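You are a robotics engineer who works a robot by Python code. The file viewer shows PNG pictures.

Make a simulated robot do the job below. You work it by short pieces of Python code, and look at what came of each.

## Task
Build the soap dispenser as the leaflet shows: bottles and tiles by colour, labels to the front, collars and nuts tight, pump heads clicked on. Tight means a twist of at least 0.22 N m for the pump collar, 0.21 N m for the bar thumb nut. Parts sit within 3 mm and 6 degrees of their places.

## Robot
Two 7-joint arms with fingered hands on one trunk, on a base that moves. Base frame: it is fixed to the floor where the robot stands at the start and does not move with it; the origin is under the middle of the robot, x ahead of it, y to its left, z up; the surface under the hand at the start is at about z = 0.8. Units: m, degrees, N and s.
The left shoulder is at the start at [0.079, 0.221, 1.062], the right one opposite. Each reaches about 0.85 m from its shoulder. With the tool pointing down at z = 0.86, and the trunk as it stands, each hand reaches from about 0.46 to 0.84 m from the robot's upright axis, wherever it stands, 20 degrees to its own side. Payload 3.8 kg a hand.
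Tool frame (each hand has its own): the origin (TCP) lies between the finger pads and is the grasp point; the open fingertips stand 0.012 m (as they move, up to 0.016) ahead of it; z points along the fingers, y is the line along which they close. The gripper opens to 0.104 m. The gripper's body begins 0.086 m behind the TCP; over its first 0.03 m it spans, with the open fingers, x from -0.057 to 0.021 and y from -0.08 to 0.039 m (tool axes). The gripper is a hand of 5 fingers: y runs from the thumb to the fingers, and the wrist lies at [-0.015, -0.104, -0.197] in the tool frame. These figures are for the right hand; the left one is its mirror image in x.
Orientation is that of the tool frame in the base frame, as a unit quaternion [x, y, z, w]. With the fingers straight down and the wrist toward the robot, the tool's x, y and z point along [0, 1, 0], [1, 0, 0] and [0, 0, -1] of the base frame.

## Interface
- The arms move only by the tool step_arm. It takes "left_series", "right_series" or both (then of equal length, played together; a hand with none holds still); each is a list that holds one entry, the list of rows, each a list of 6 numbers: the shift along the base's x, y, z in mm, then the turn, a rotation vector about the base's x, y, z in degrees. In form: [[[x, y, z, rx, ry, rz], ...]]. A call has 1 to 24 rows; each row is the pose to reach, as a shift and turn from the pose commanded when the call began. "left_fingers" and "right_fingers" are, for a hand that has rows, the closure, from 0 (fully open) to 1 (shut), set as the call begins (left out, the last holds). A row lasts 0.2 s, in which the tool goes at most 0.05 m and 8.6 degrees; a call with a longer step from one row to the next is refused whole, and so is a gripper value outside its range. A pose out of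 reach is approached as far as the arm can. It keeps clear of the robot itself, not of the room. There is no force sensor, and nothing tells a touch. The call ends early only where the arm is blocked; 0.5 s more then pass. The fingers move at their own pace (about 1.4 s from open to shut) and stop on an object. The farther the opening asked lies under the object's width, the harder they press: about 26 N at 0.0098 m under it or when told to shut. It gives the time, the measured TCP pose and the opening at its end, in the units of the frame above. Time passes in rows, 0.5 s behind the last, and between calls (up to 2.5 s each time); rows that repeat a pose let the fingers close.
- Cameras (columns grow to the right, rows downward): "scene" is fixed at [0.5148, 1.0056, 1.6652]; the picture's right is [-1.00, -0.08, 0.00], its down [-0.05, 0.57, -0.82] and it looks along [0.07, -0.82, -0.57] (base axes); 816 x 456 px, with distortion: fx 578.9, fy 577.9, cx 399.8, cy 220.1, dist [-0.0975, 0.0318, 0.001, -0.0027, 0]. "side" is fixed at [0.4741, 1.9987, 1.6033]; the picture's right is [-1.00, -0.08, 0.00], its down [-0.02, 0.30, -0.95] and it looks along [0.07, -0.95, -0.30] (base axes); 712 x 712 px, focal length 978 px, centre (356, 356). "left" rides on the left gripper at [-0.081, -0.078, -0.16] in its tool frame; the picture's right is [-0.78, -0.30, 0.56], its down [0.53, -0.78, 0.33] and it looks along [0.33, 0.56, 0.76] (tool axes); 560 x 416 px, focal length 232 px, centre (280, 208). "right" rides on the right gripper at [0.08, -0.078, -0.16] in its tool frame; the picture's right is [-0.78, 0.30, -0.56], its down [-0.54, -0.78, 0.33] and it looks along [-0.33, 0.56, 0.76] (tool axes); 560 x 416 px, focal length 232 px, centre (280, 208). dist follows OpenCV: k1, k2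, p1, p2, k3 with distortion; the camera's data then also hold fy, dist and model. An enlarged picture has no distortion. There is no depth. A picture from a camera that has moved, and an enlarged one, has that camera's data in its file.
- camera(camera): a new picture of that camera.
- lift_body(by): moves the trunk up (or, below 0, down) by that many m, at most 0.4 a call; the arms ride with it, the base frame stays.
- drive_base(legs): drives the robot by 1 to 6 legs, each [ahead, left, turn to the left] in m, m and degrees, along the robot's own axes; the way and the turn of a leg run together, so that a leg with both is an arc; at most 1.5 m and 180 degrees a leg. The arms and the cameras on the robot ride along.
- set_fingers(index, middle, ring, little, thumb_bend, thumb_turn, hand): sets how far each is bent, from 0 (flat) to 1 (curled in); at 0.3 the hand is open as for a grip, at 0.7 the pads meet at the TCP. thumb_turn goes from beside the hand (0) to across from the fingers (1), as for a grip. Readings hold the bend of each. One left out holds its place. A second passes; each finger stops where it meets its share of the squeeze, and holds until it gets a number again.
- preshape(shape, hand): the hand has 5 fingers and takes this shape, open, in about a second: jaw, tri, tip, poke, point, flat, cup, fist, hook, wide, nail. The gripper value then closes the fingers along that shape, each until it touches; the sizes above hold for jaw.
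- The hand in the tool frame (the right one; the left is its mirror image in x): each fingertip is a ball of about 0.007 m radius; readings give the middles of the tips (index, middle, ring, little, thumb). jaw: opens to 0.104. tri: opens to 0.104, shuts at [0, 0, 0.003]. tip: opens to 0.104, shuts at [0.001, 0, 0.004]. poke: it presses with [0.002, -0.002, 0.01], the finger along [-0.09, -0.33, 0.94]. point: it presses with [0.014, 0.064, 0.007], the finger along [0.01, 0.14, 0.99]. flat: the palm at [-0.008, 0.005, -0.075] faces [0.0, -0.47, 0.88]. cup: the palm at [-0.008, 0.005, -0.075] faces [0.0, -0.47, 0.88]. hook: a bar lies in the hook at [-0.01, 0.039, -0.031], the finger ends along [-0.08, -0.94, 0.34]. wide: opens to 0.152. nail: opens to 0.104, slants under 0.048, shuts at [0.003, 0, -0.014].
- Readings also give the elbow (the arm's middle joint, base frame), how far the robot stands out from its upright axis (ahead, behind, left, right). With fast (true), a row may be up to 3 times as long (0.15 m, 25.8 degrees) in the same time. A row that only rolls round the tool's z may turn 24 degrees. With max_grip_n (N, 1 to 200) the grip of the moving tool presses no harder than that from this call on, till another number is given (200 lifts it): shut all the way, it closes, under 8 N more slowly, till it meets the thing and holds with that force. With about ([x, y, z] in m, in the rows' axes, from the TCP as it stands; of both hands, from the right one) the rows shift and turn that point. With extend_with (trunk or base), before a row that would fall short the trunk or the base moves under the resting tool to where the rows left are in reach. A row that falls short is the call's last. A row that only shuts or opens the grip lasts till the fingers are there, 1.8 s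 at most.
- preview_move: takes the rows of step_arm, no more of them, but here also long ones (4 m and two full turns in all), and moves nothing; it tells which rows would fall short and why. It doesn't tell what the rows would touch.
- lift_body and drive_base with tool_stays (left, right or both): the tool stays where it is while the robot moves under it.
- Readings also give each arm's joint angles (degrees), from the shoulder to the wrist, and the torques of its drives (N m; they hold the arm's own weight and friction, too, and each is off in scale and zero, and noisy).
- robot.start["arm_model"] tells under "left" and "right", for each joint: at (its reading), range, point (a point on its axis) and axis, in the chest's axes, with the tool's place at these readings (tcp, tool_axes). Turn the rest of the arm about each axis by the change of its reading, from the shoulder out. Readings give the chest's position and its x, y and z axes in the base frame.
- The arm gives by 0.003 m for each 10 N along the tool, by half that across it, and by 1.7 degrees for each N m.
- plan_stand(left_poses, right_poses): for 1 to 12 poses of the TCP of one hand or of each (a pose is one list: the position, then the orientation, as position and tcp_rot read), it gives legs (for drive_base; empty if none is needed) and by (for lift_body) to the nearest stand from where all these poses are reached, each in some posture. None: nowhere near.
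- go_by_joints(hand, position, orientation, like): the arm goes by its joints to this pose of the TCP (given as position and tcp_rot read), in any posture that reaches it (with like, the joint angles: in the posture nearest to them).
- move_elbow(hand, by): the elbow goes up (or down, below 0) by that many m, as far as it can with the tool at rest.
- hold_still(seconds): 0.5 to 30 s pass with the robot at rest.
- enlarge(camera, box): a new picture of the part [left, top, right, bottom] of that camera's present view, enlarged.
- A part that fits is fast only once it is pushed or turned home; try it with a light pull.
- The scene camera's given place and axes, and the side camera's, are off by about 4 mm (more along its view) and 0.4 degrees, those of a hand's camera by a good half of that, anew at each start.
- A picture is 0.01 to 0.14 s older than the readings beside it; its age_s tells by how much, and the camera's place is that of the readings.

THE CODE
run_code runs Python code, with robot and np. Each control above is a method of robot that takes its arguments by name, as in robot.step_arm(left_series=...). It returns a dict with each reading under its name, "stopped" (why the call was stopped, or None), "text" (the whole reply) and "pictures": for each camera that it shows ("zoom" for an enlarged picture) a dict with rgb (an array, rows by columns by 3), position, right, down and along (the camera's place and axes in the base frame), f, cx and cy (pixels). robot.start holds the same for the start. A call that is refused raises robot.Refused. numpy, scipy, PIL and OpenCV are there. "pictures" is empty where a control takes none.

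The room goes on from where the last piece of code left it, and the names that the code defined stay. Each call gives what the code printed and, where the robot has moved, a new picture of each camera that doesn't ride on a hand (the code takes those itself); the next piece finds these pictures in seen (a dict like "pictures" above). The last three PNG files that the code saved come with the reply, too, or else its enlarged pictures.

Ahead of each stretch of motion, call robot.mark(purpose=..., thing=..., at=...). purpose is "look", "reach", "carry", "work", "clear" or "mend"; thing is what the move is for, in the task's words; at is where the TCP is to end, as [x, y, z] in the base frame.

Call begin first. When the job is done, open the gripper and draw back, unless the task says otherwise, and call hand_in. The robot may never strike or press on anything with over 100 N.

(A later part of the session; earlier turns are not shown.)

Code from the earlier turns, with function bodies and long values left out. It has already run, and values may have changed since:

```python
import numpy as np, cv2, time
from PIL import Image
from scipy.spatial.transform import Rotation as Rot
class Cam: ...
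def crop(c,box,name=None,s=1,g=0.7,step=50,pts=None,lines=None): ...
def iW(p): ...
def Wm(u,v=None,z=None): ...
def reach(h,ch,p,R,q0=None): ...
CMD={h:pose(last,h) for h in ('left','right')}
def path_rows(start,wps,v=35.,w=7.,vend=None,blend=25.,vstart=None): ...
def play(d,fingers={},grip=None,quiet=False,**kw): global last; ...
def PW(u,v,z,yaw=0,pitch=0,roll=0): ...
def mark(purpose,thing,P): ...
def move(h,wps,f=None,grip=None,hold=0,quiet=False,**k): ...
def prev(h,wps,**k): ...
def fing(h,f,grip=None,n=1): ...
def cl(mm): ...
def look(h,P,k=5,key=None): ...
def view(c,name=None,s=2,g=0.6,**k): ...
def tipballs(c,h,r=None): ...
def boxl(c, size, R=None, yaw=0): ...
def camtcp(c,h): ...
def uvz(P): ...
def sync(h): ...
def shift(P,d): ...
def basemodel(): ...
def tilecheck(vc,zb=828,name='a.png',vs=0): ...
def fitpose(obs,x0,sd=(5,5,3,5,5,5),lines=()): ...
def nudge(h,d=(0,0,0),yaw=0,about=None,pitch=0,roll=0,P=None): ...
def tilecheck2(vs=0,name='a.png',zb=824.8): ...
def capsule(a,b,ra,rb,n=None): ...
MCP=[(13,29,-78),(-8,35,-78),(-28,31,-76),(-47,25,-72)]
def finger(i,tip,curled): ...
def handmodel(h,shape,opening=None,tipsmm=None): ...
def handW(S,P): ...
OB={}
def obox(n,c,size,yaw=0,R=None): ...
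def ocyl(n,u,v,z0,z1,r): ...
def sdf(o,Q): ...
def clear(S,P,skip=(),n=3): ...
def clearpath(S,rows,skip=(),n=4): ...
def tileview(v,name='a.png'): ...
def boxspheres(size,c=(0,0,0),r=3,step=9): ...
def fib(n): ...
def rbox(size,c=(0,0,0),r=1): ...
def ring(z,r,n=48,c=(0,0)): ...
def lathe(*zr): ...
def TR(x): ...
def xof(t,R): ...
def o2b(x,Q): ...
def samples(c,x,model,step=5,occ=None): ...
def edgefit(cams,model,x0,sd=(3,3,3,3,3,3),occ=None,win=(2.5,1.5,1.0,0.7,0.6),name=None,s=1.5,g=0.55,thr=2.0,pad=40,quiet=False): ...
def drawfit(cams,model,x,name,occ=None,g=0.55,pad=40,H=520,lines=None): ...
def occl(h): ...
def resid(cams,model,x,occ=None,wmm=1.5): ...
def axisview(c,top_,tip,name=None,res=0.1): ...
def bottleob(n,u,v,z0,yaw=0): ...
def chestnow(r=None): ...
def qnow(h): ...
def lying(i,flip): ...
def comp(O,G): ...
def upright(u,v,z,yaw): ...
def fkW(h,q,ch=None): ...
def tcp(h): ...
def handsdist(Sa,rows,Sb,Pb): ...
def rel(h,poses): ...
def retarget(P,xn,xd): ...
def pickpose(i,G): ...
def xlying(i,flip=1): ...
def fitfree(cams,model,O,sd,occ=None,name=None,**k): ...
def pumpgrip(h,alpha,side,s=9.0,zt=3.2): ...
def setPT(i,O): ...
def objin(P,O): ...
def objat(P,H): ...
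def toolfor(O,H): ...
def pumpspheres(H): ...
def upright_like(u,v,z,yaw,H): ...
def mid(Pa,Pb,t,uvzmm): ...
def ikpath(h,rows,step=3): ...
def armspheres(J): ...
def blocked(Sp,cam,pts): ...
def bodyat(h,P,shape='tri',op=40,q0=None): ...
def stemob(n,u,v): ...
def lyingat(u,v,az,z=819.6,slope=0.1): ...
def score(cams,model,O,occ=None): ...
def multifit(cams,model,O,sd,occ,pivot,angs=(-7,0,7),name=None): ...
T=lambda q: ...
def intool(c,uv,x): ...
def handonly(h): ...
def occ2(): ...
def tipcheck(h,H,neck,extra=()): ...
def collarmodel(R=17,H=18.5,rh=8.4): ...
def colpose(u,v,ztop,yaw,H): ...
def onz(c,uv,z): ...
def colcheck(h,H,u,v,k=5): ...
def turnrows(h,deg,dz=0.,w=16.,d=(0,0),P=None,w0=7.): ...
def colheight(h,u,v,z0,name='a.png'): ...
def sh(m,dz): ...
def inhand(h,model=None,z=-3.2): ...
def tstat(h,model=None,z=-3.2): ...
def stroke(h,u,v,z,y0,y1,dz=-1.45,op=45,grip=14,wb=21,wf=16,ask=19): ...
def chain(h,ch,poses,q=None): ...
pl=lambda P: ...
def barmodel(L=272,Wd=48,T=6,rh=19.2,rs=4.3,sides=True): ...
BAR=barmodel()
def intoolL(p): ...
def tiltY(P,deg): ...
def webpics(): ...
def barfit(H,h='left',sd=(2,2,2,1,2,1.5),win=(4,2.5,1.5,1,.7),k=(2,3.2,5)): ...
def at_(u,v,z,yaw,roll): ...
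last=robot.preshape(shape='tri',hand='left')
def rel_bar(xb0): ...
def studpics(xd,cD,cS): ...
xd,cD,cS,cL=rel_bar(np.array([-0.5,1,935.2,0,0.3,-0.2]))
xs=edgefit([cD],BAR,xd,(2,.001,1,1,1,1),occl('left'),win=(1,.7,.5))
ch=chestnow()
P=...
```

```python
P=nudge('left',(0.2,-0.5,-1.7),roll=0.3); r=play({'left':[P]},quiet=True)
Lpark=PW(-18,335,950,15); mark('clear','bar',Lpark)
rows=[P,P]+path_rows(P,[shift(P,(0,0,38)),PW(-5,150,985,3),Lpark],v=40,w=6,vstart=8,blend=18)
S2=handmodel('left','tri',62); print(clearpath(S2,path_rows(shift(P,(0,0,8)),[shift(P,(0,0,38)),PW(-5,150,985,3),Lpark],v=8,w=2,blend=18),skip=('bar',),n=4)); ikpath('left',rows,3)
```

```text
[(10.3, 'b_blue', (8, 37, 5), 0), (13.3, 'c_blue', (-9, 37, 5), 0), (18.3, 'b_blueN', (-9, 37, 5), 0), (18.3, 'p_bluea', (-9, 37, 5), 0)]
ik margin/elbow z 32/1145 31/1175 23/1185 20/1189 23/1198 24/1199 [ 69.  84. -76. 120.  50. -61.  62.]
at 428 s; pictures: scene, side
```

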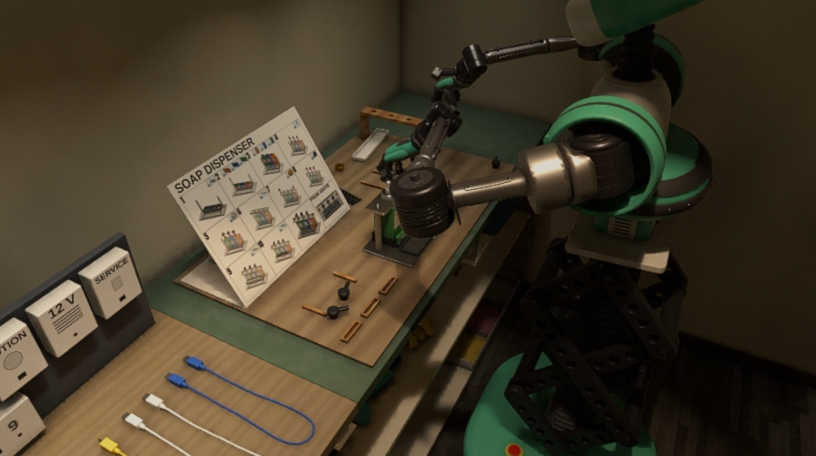

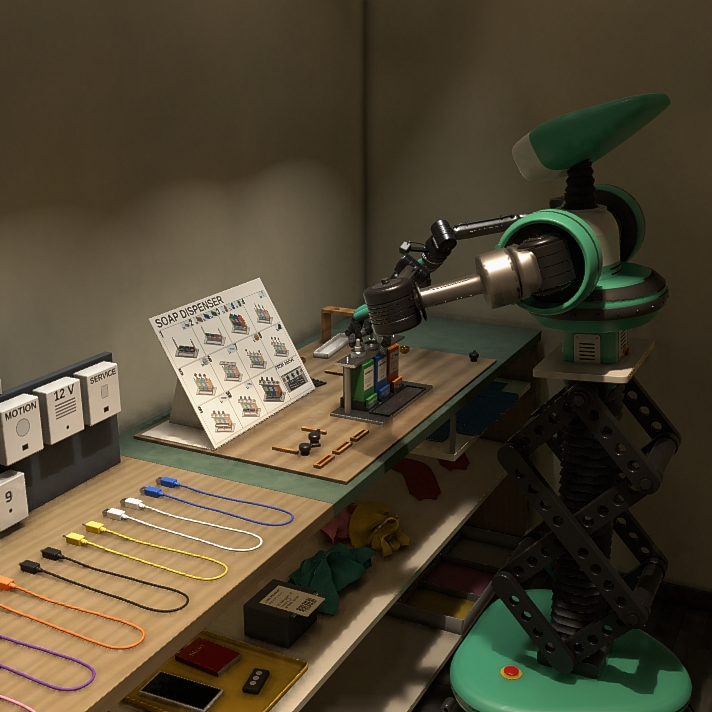

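```python
P=CMD['left']; Lpark=PW(-24,354,868,-5); mark('clear','bar',Lpark)
wp=[shift(P,(0,0,38)),PW(-5,150,982,0),PW(-18,290,945,-3),Lpark]
rows=[P,P]+path_rows(P,wp,v=42,w=6,vstart=8,blend=20)
print(clearpath(S2,path_rows(shift(P,(0,0,8)),wp,v=8,w=2,blend=20),skip=('bar',),n=4))
r=play({'left':rows},{'left':cl(60)})
cS=look('scene',Wm(0,0,935),5); cD=look('side',Wm(0,0,935),6)
xbar=edgefit([cS,cD],BAR,(-0.4,0,933,0,0,0),(2,2,1,1,1,1),None,win=(2,1.5,1,.7),name='a.png',pad=60)
cR=look('right',Wm(84,-374,824),4); view(cR,'b.png',s=1.5)
```

```text
[(10.3, 'b_blue', (8, 37, 5), 0), (13.3, 'c_blue', (-9, 37, 5), 0), (18.3, 'b_blueN', (-9, 37, 5), 0), (18.3, 'p_bluea', (-9, 37, 5), 0)]
left uvz [-23.7 356.2 870.6] yaw/pitch/roll [-4.8  0.  -0.2] open 0.0613 tri q [63.6, 85.5, -83.0, 110.4, 56.8, -36.0, 36.2]
   err mm [0.3 2.2 2.6] deg [-0.16 -0.02  0.24] t 432.5
fit [ -1.03   1.32 933.37   0.17   2.31   0.08] sd [0.11 0.21 0.1  0.04 0.13 0.03] n [451, 350]
at 432 s; pictures: scene, side, a.png, b.png
```

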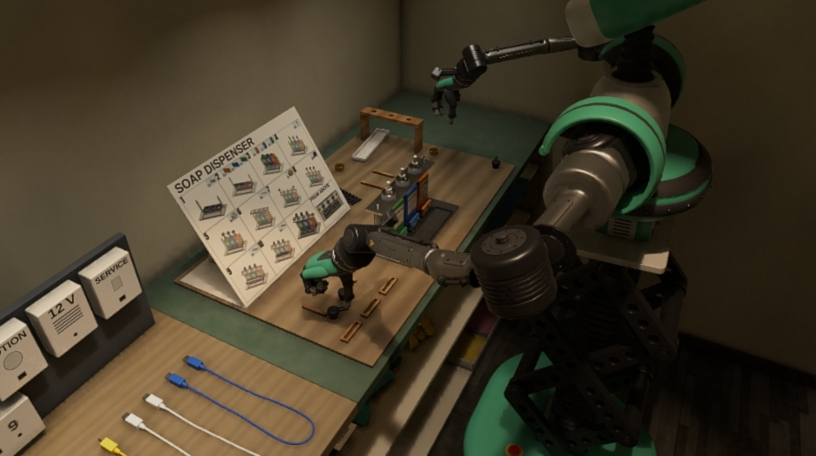

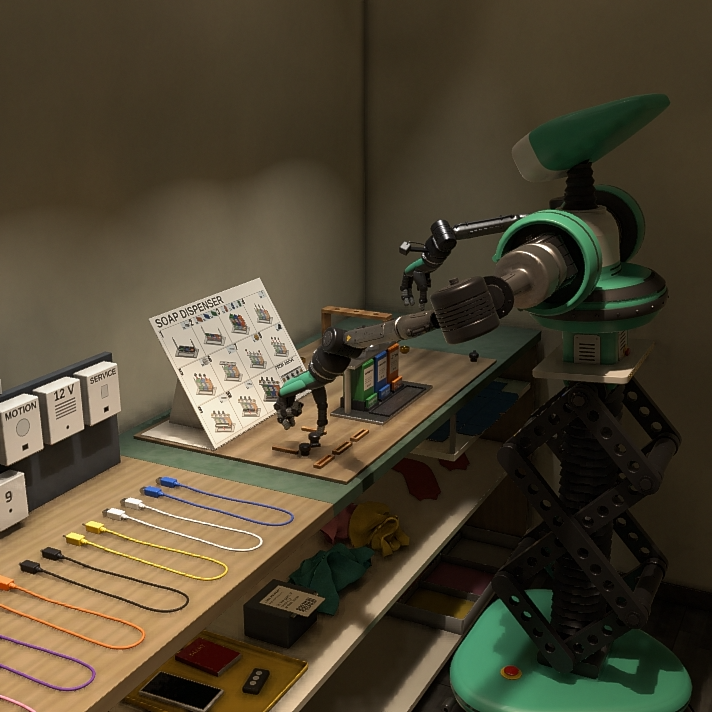

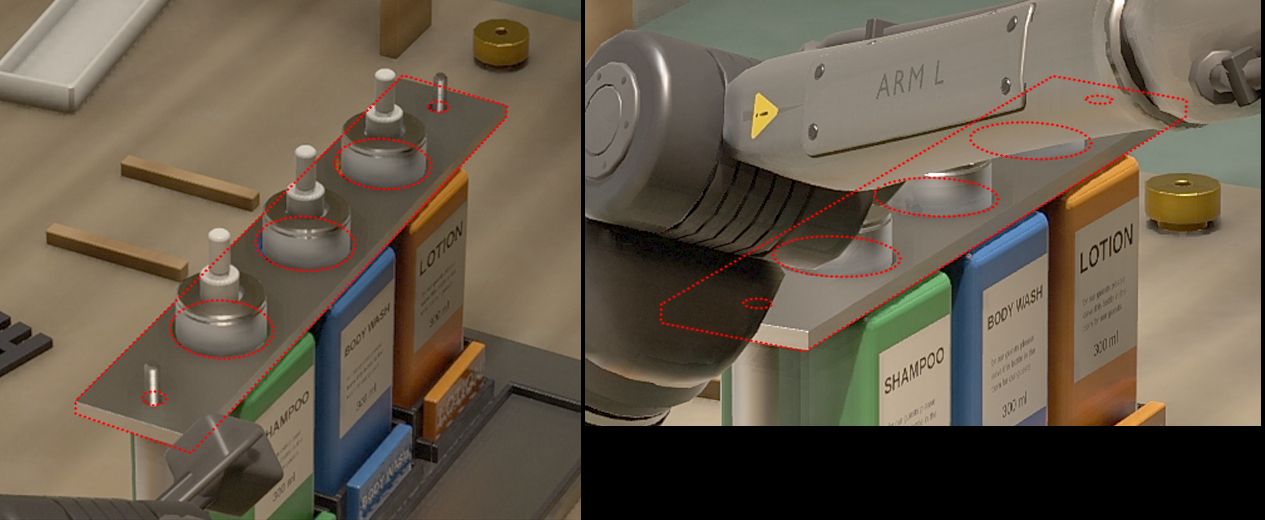

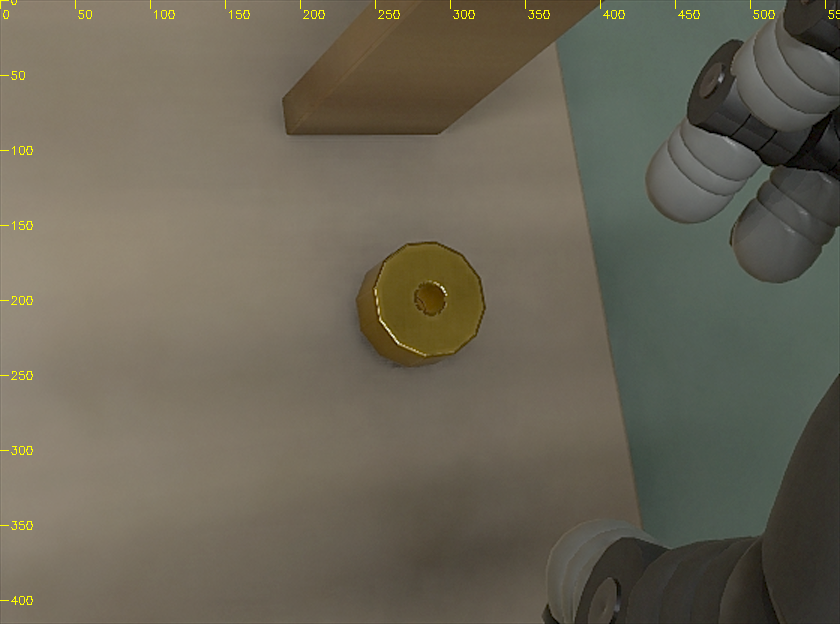

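```python
cD=look('side',Wm(84,-374,818),6); cS=look('scene',Wm(180,-270,818),6)
pa=cD.proj(Wm(84,-374,816)[None])[0]; pb=cS.proj(Wm(84,-374,816)[None])[0]; pc=cS.proj(Wm(286.8,-158.9,816)[None])[0]
Image.fromarray(np.hstack([crop(cD,[pa[0]-50,pa[1]-50,pa[0]+50,pa[1]+50],s=6,g=0.5),crop(cS,[pb[0]-50,pb[1]-50,pb[0]+50,pb[1]+50],s=6,g=0.5),crop(cS,[pc[0]-50,pc[1]-50,pc[0]+50,pc[1]+50],s=6,g=0.5)])).save('a.png')
c=look('scene',Wm(215,110,930),6); view(c,'b.png',s=2.2)
cL=look('left',Wm(0,60,900),2); view(cL,'c.png',s=1.6)
```

```text
at 432 s; pictures: a.png, b.png, c.png
```

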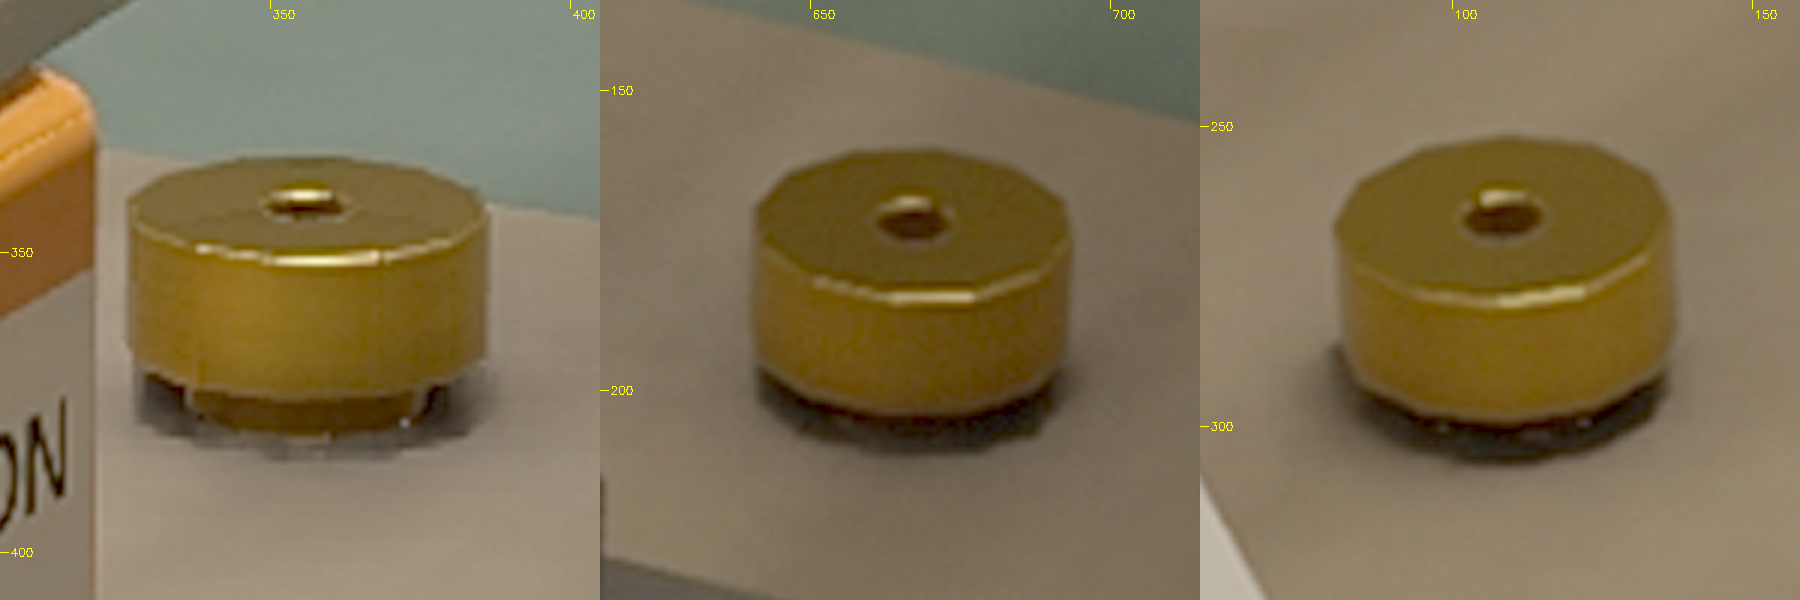

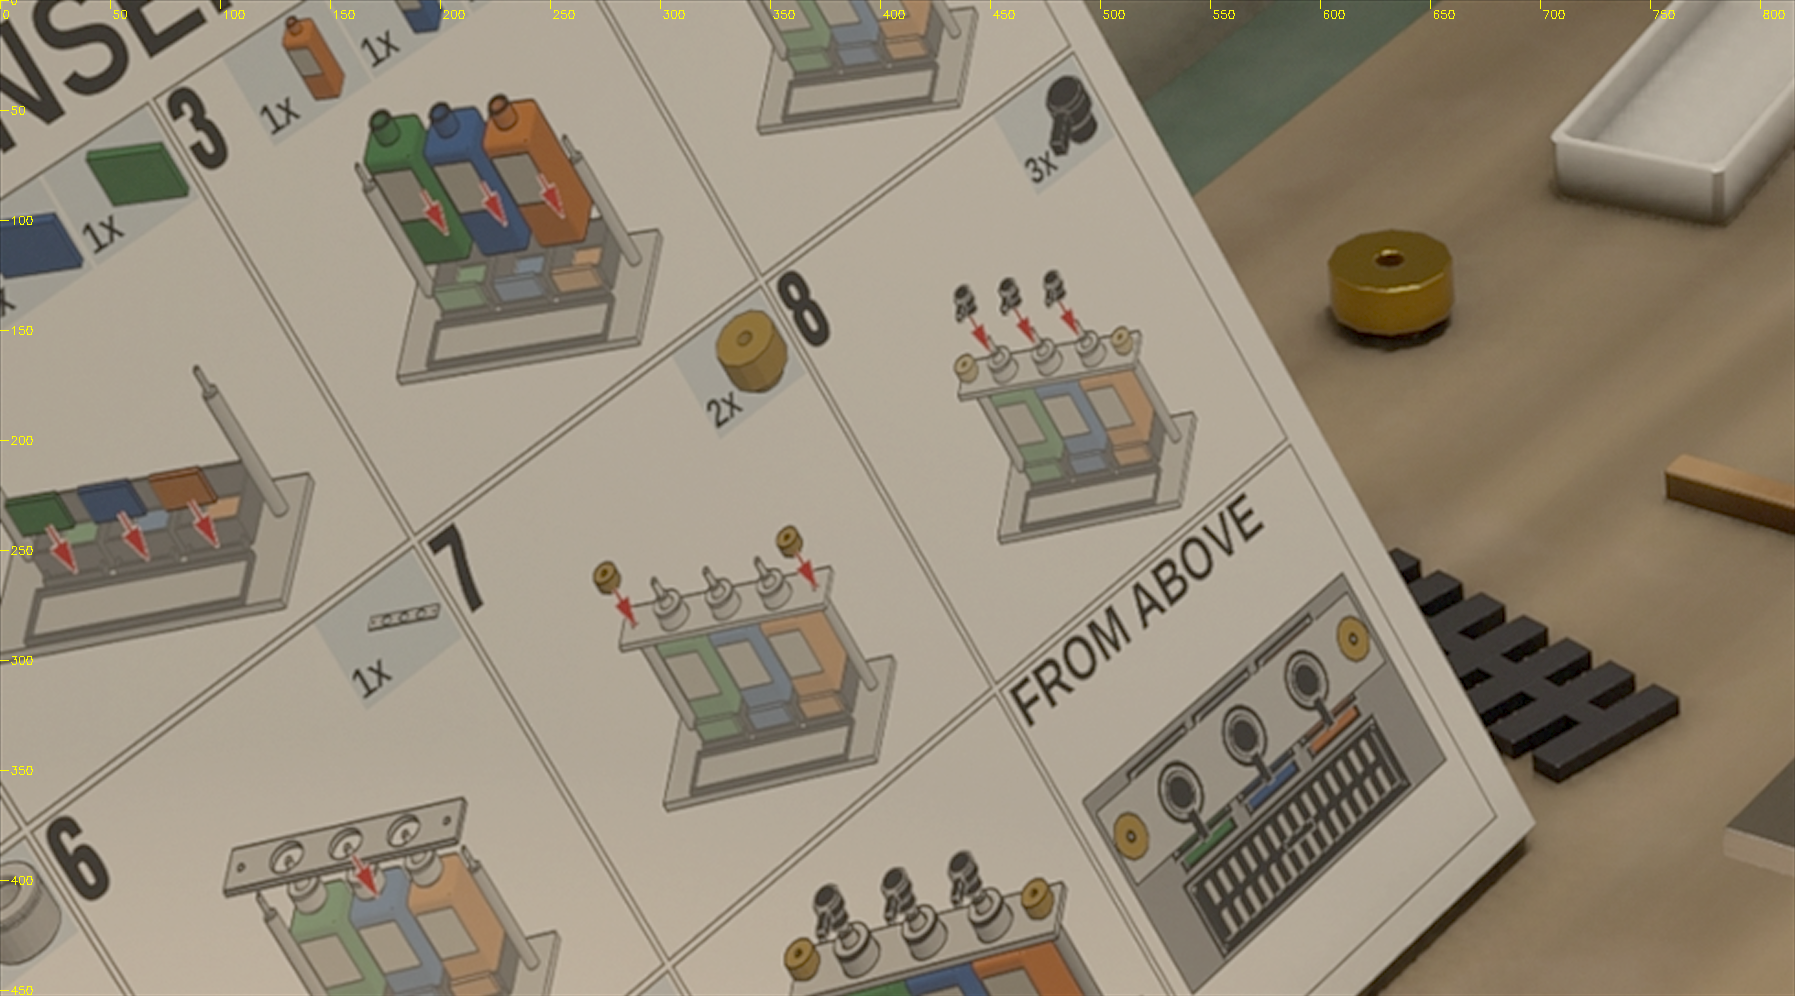

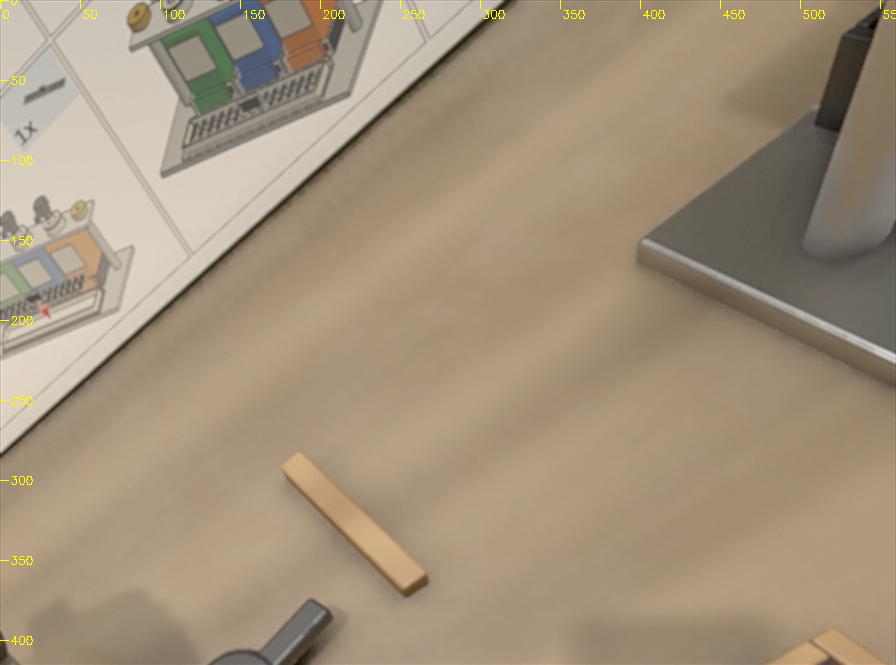

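```python
NUT=dict(pieces=[lathe((0,12.4),(-0.6,12.9),(-10,12.9),(-10.5,12.4)),lathe((-10.5,9),(-14.4,9))],curves=[ring(0,3.1,24)])
NUTT=dict(pieces=[lathe((0,12.4),(-0.6,12.9),(-10,12.9),(-10.5,12.4))],curves=[ring(0,3.1,24)])
cR=look('right',Wm(84,-374,822),4)
xn=edgefit([cS,cD,cR],NUT,(84.3,-374.1,823,0,0,0),(3,3,2,.001,.001,.001),None,name='a.png',pad=40)
xn2=edgefit([cS,cD],NUT,xn,(3,3,2,.001,.001,.001),None)
xn3=edgefit([cR],NUT,xn,(3,3,.001,.001,.001,.001),None)
ch=chestnow(); q=qnow('right'); print(OB['rack1'],OB['rack2'],OB['rack'])
for y,pt in ((-35,0),(-45,0),(-55,0),(-65,0),(-75,0),(45,0),(60,0),(0,0),(90,0)):
    P=PW(84.3,-374,821.5,y,pt); q2,e,m,J=reach('right',ch,P[0],P[1],q); print(y,pt,'m%.0f'%m,'!' if e>2e-3 else '',clear(handmodel('right','tri',38),P,skip=('nutR','board'),n=2))
```

```text
fit [  84.63 -375.09  823.53    0.     -0.     -0.  ] sd [0.09 0.16 0.12 0.   0.   0.  ] n [57, 46, 75]
fit [  84.08 -376.23  823.18    0.      0.     -0.  ] sd [0.28 0.58 0.28 0.   0.   0.  ] n [57, 47]
fit [  84.55 -375.12  823.53    0.      0.     -0.  ] sd [0.11 0.12 0.   0.   0.   0.  ] n [74]
('box', array([ 136., -374.,  855.]), array([ 5., 20., 49.]), array([[1., 0., 0.],
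       [0., 1., 0.],
       [0., 0., 1.]])) ('box', array([ 325., -374.,  855.]), array([ 5., 20., 49.]), array([[1., 0., 0.],
       [0., 1., 0.],
       [0., 0., 1.]])) ('box', array([ 230.5, -374. ,  900. ]), array([99.5, 20. ,  5. ]), array([[1., 0., 0.],
       [0., 1., 0.],
       [0., 0., 1.]]))
-35 0 m54  [(-1.6, 'rack1', (10, 41, -31)), (5.1, 'rack', (12, 31, -70))]
-45 0 m47  [(1.9, 'rack1', (10, 41, -31)), (6.9, 'rack', (12, 31, -70))]
-55 0 m41  [(7.8, 'rack1', (10, 39, -39)), (9.5, 'rack', (12, 31, -70))]
-65 0 m35  [(13.0, 'rack1', (12, 31, -70)), (13.2, 'rack', (13, 29, -78))]
-75 0 m30  [(17.2, 'rack', (13, 23, -84)), (17.2, 'rack1', (13, 23, -84))]
45 0 m52  [(-11.6, 'rack1', (-47, 22, -73)), (-9.0, 'rack', (-47, 22, -73))]
60 0 m48  [(-14.5, 'rack1', (-47, 22, -73)), (-13.0, 'rack', (-47, 16, -79))]
0 0 m57  [(-9.7, 'rack1', (-8, 47, -31)), (0.7, 'rack', (-8, 37, -70))]
90 0 m18 ! [(-11.3, 'rack', (-47, 16, -79)), (-11.3, 'rack1', (-47, 16, -79))]
at 432 s; pictures: a.png
```

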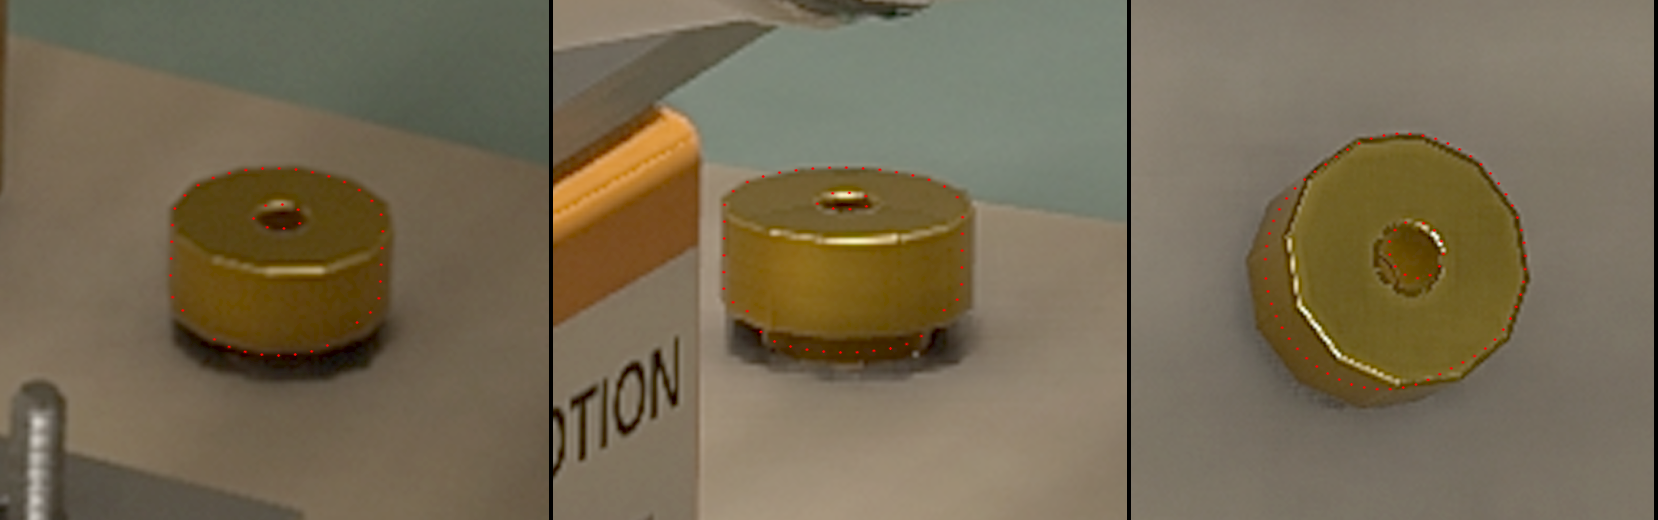

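```python
NUT=dict(pieces=[lathe((0,12.8),(-0.6,13.3),(-11.2,13.3),(-11.7,12.8)),lathe((-11.7,9.2),(-16,9.2))],curves=[ring(0,3.3,24)])
xn=edgefit([cS,cD,cR],NUT,xn,(3,3,2,.001,.001,.001),None,name='a.png',pad=40)
G=PW(xn[0],xn[1],822.3,-64); Gh=shift(G,(0,0,17))
wp=[PW(xn[0]-8,xn[1]+2,890,-60),Gh]
rows=path_rows(CMD['right'],wp,v=30,w=7,vend=6,blend=20); S=handmodel('right','tri',42)
print(len(rows),clearpath(S,path_rows(CMD['right'],wp,v=6,w=2,blend=20),skip=('board',),n=3)); ikpath('right',rows,2)
mark('reach','bar thumb nut',G)
r=play({'right':rows},{'right':cl(40)})
def nutfit(h,x0,k=5,zsd=1.0,cams='SDH',name='a.png'):
    C={}
    if 'S' in cams: C['S']=look('scene',Wm(x0[:3]),6)
    if 'D' in cams: C['D']=look('side',Wm(x0[:3]),6)
    C['H']=look(h,Wm(x0[:3]),k); oc=occl(h)
    x=edgefit(list(C.values()),NUT,np.r_[x0[:3],0,0,0],(3,3,zsd,.001,.001,.001),oc,name=name,pad=70,win=(4,2.5,1.5,1,.7))
    xh=edgefit([C['H']],NUT,x,(3,3,.001,.001,.001,.001),oc,quiet=True)
    print('hand cam alone',np.round(xh[:3],2),'tcp',uvz(tcp(h)),'in tool',np.round(objin(camtcp(Cam(robot.camera(camera=h)['pictures'][h]),h),(xh[:3],Rot.identity()))[0],1)); return x,xh,C
x,xh,C=nutfit('right',xn,name='b.png')
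```

```text
fit [  83.77 -374.    824.07    0.     -0.      0.  ] sd [0.09 0.14 0.11 0.   0.   0.  ] n [56, 67, 98]
7 [(10.0, 'nutR', (0, -27, 5), 22), (13.0, 'rack', (12, 33, -62), 22), (13.0, 'rack1', (12, 33, -62), 22)]
ik margin/elbow z 36/1185 32/1166 31/1144 32/1128 32/1125 [ 69.  47. -82.  79.  38. -83. 104.]
right uvz [  82.9 -375.1  838.5] yaw/pitch/roll [-63.8   0.2  -0. ] open 0.0397 tri q [76.3, 47.5, -94.0, 79.9, 43.3, -79.9, 107.9]
   err mm [-0.9 -1.1 -0.8] deg [-0.21 -0.09  0.16] t 434.2
fit [  83.64 -373.85  824.35   -0.     -0.     -0.  ] sd [0.08 0.14 0.15 0.   0.   0.  ] n [39, 48, 102]
hand cam alone [  84.28 -373.63  824.35] tcp [  82.74 -374.68  838.7   -63.85    0.19   -0.05] in tool [ 1.8  0.2 14.6]
at 434 s; pictures: scene, side, a.png, b.png
```

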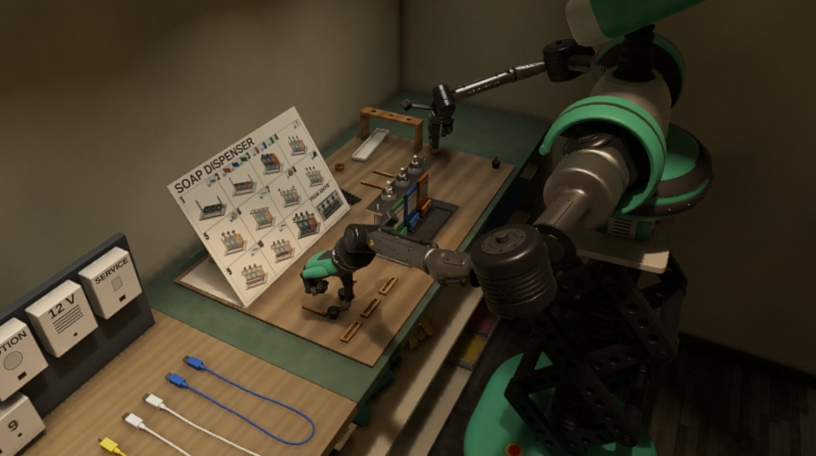

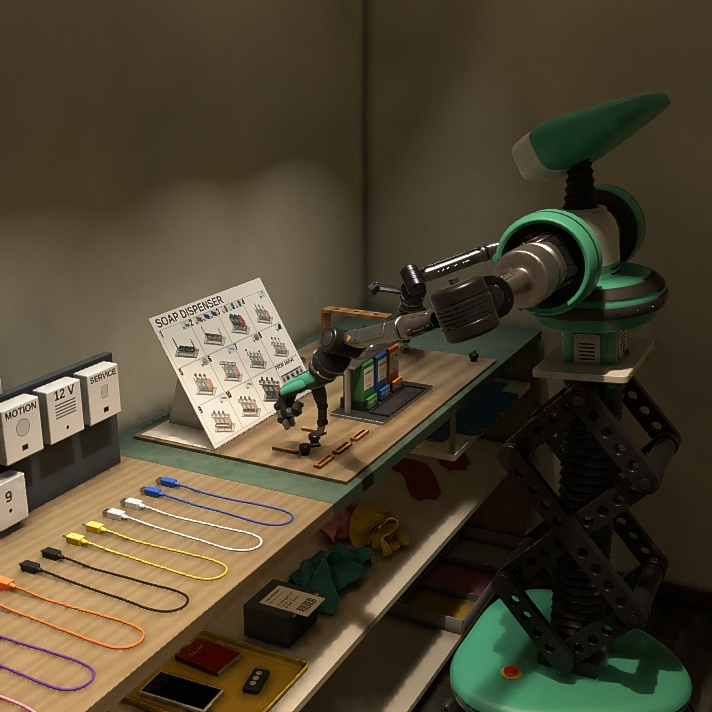

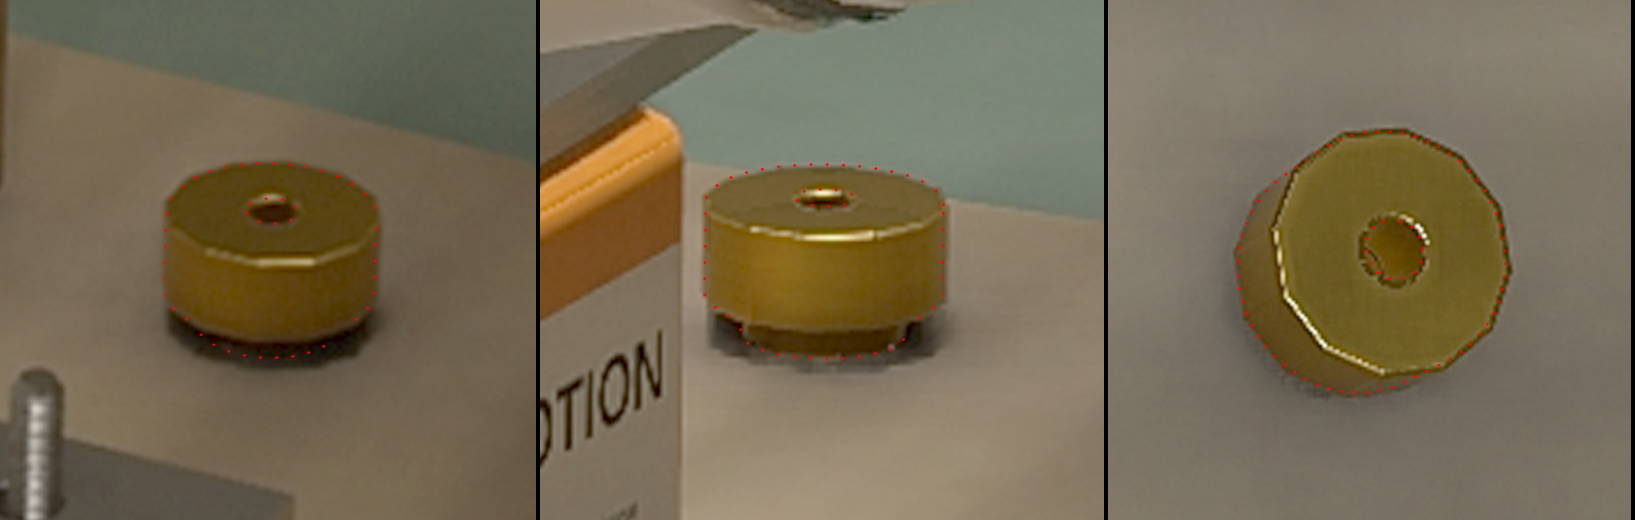

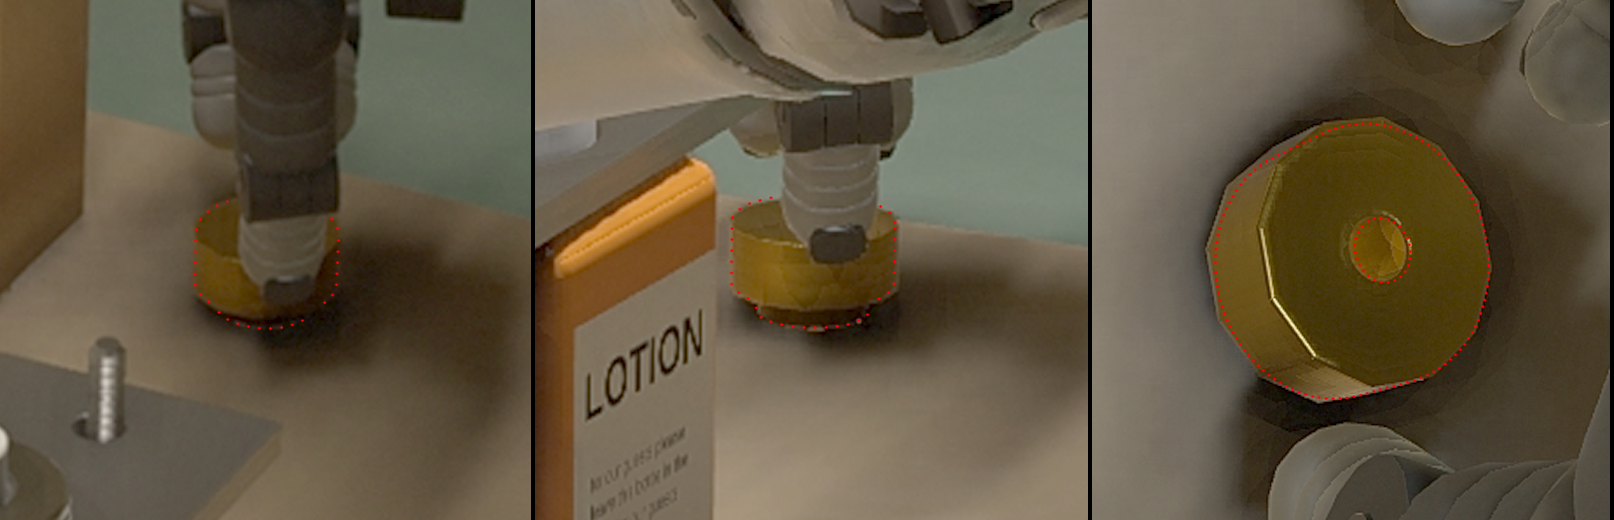

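```python
G=shift(CMD['right'],(1.9,0.9,-16.3))
r=play({'right':[shift(G,(0,0,10)),shift(G,(0,0,4)),shift(G,(0,0,1)),G]},quiet=True)
r=play({'right':[G]*4},{'right':cl(19)},grip=14)
print(last['right_fingertips'])
x,xh,C=nutfit('right',x,name='b.png')
```

```text
right uvz [  84.2 -373.1  823.3] yaw/pitch/roll [-63.8   0.2  -0. ] open 0.0219 tri q [74.8, 46.0, -94.1, 77.3, 42.5, -78.3, 108.3]
   err mm [-1.5  0.   0.3] deg [-0.21 -0.09  0.16] t 437.2
[[0.0096, 0.018, 0.0036], [-0.0084, 0.0185, 0.0045], [-0.025, -0.0067, -0.0636], [-0.0358, -0.0078, -0.069], [-0.0001, -0.0186, 0.0024]]
fit [  85.07 -374.14  824.19    0.     -0.     -0.  ] sd [0.1  0.2  0.19 0.   0.   0.  ] n [27, 37, 77]
hand cam alone [  85.63 -373.69  824.19] tcp [  84.85 -372.65  823.78  -63.8     0.22   -0.08] in tool [-0.5  1.4  0.1]
at 437 s; pictures: scene, side, b.png
```

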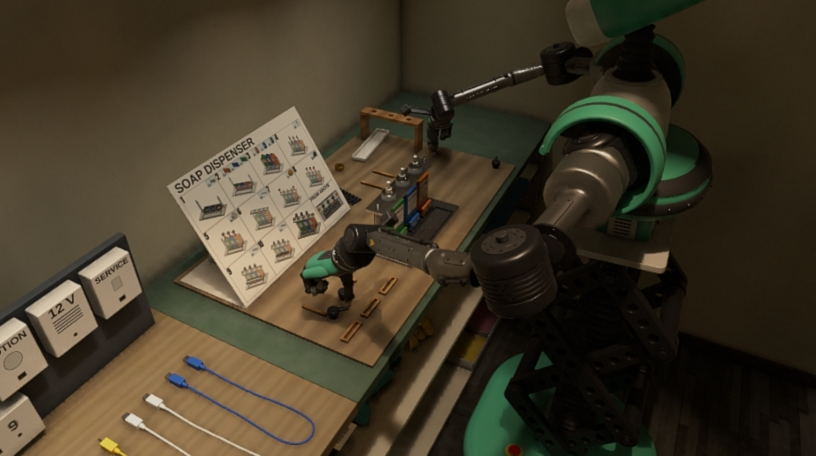

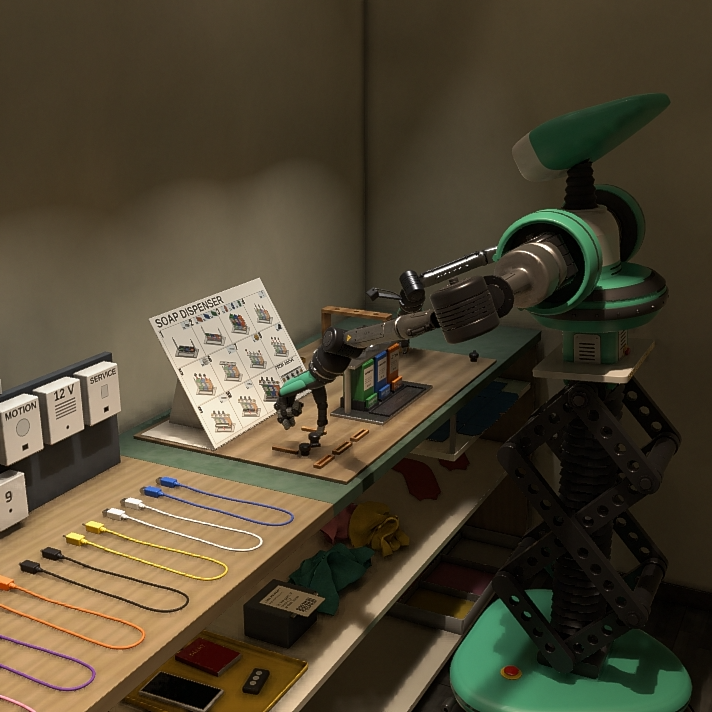

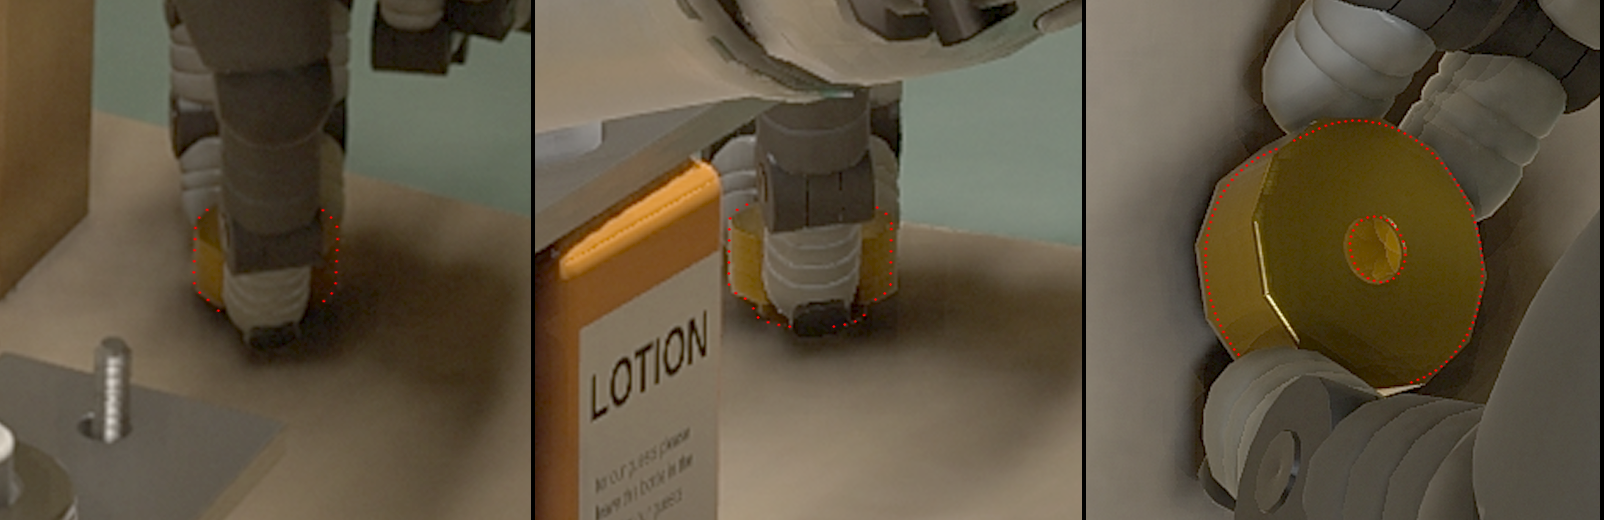

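```python
HN=(np.array([0,1.1,-0.3]),None)
def nutpose(u,v,ztop,yaw,H=HN):
    P=PW(u,v,ztop,yaw); return (P[0]-P[1].apply(H[0]/1000),P[1])
T=nutpose(-0.6,-120.3,968.5,40)
c=uvz(CMD['right'])
wp=[shift(CMD['right'],(-2,1,25)),PW(55,-325,905,-45),PW(12,-190,985,12),shift(T,(0,-6,12)),T]
rows=path_rows(CMD['right'],wp,v=36,w=8.2,vstart=8,vend=5,blend=18); S=np.vstack([handonly('right'),[[0,1,8,14]]])
print(len(rows),clearpath(S,path_rows(CMD['right'],wp,v=6,w=1.4,blend=18),skip=('board','nutR'),n=5)); ikpath('right',rows,3)
print(max(np.degrees((rows[i+1][1]*rows[i][1].inv()).magnitude()) for i in range(len(rows)-1)))
```

```text
16 [(-1.1, 'studR', (0, 1, 8), 82), (11.7, 'rack', (13, 29, -78), 0), (11.7, 'rack1', (13, 29, -78), 0), (13.2, 'bar', (0, 1, 8), 82), (16.4, 'c_orange', (9, 16, 5), 82)]
ik margin/elbow z 34/1137 33/1162 32/1171 26/1178 28/1172 30/1160 30/1156 [ 73.  54. -75. 114.  66. -58.  21.]
8.096599333981734
at 437 s; pictures: none, as the robot has not moved
```

```python
mark('carry','bar thumb nut',shift(T,(0,0,-10)))
r=play({'right':rows})
print(last['right_fingertips'])
O=objat(tcp('right'),(HN[0],Rot.identity())); print(O[0])
x,xh,C=nutfit('right',O[0],k=4,name='b.png')
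view(C['H'],'a.png',s=1.6)
def axline(u,v,z0=933,z1=972): return np.array([Wm(u,v,z0),Wm(u,v,z1)])
ims=[]
for k in 'SD':
    p=C[k].proj(Wm(-0.6,-120.3,952)[None])[0]; ims.append(crop(C[k],[p[0]-60,p[1]-70,p[0]+60,p[1]+70],s=6,lines=[axline(-0.6,-120.3),(o2b(x,ring(-16,9.2)),(0,255,0)),(o2b(x,np.array([[0,0,3.],[0,0,-20]])),(0,255,0))]))
Image.fromarray(np.hstack(ims)).save('c.png')
```

```text
right uvz [  -1.3 -121.8  965.7] yaw/pitch/roll [40.  -0.   0.3] open 0.0212 tri q [88.1, 54.9, -91.9, 113.3, 69.7, -50.5, 24.6]
   err mm [ 0.1 -0.8 -2.5] deg [ 0.17  0.2  -0.03] t 440.9
[[0.0092, 0.0171, 0.0041], [-0.009, 0.0188, 0.0046], [-0.0247, -0.0042, -0.0657], [-0.0371, -0.0057, -0.0697], [-0.0001, -0.0186, 0.0024]]
[  -0.6363 -120.9617  967.0388]
fit [   0.18 -121.13  966.72    0.      0.      0.  ] sd [0.12 0.13 0.13 0.   0.   0.  ] n [55, 29, 77]
hand cam alone [   0.2  -121.17  966.72] tcp [  -1.48 -121.67  966.74   39.89   -0.09    0.19] in tool [-0.9  1.7  1.1]
at 441 s; pictures: scene, side, b.png, a.png, c.png
```

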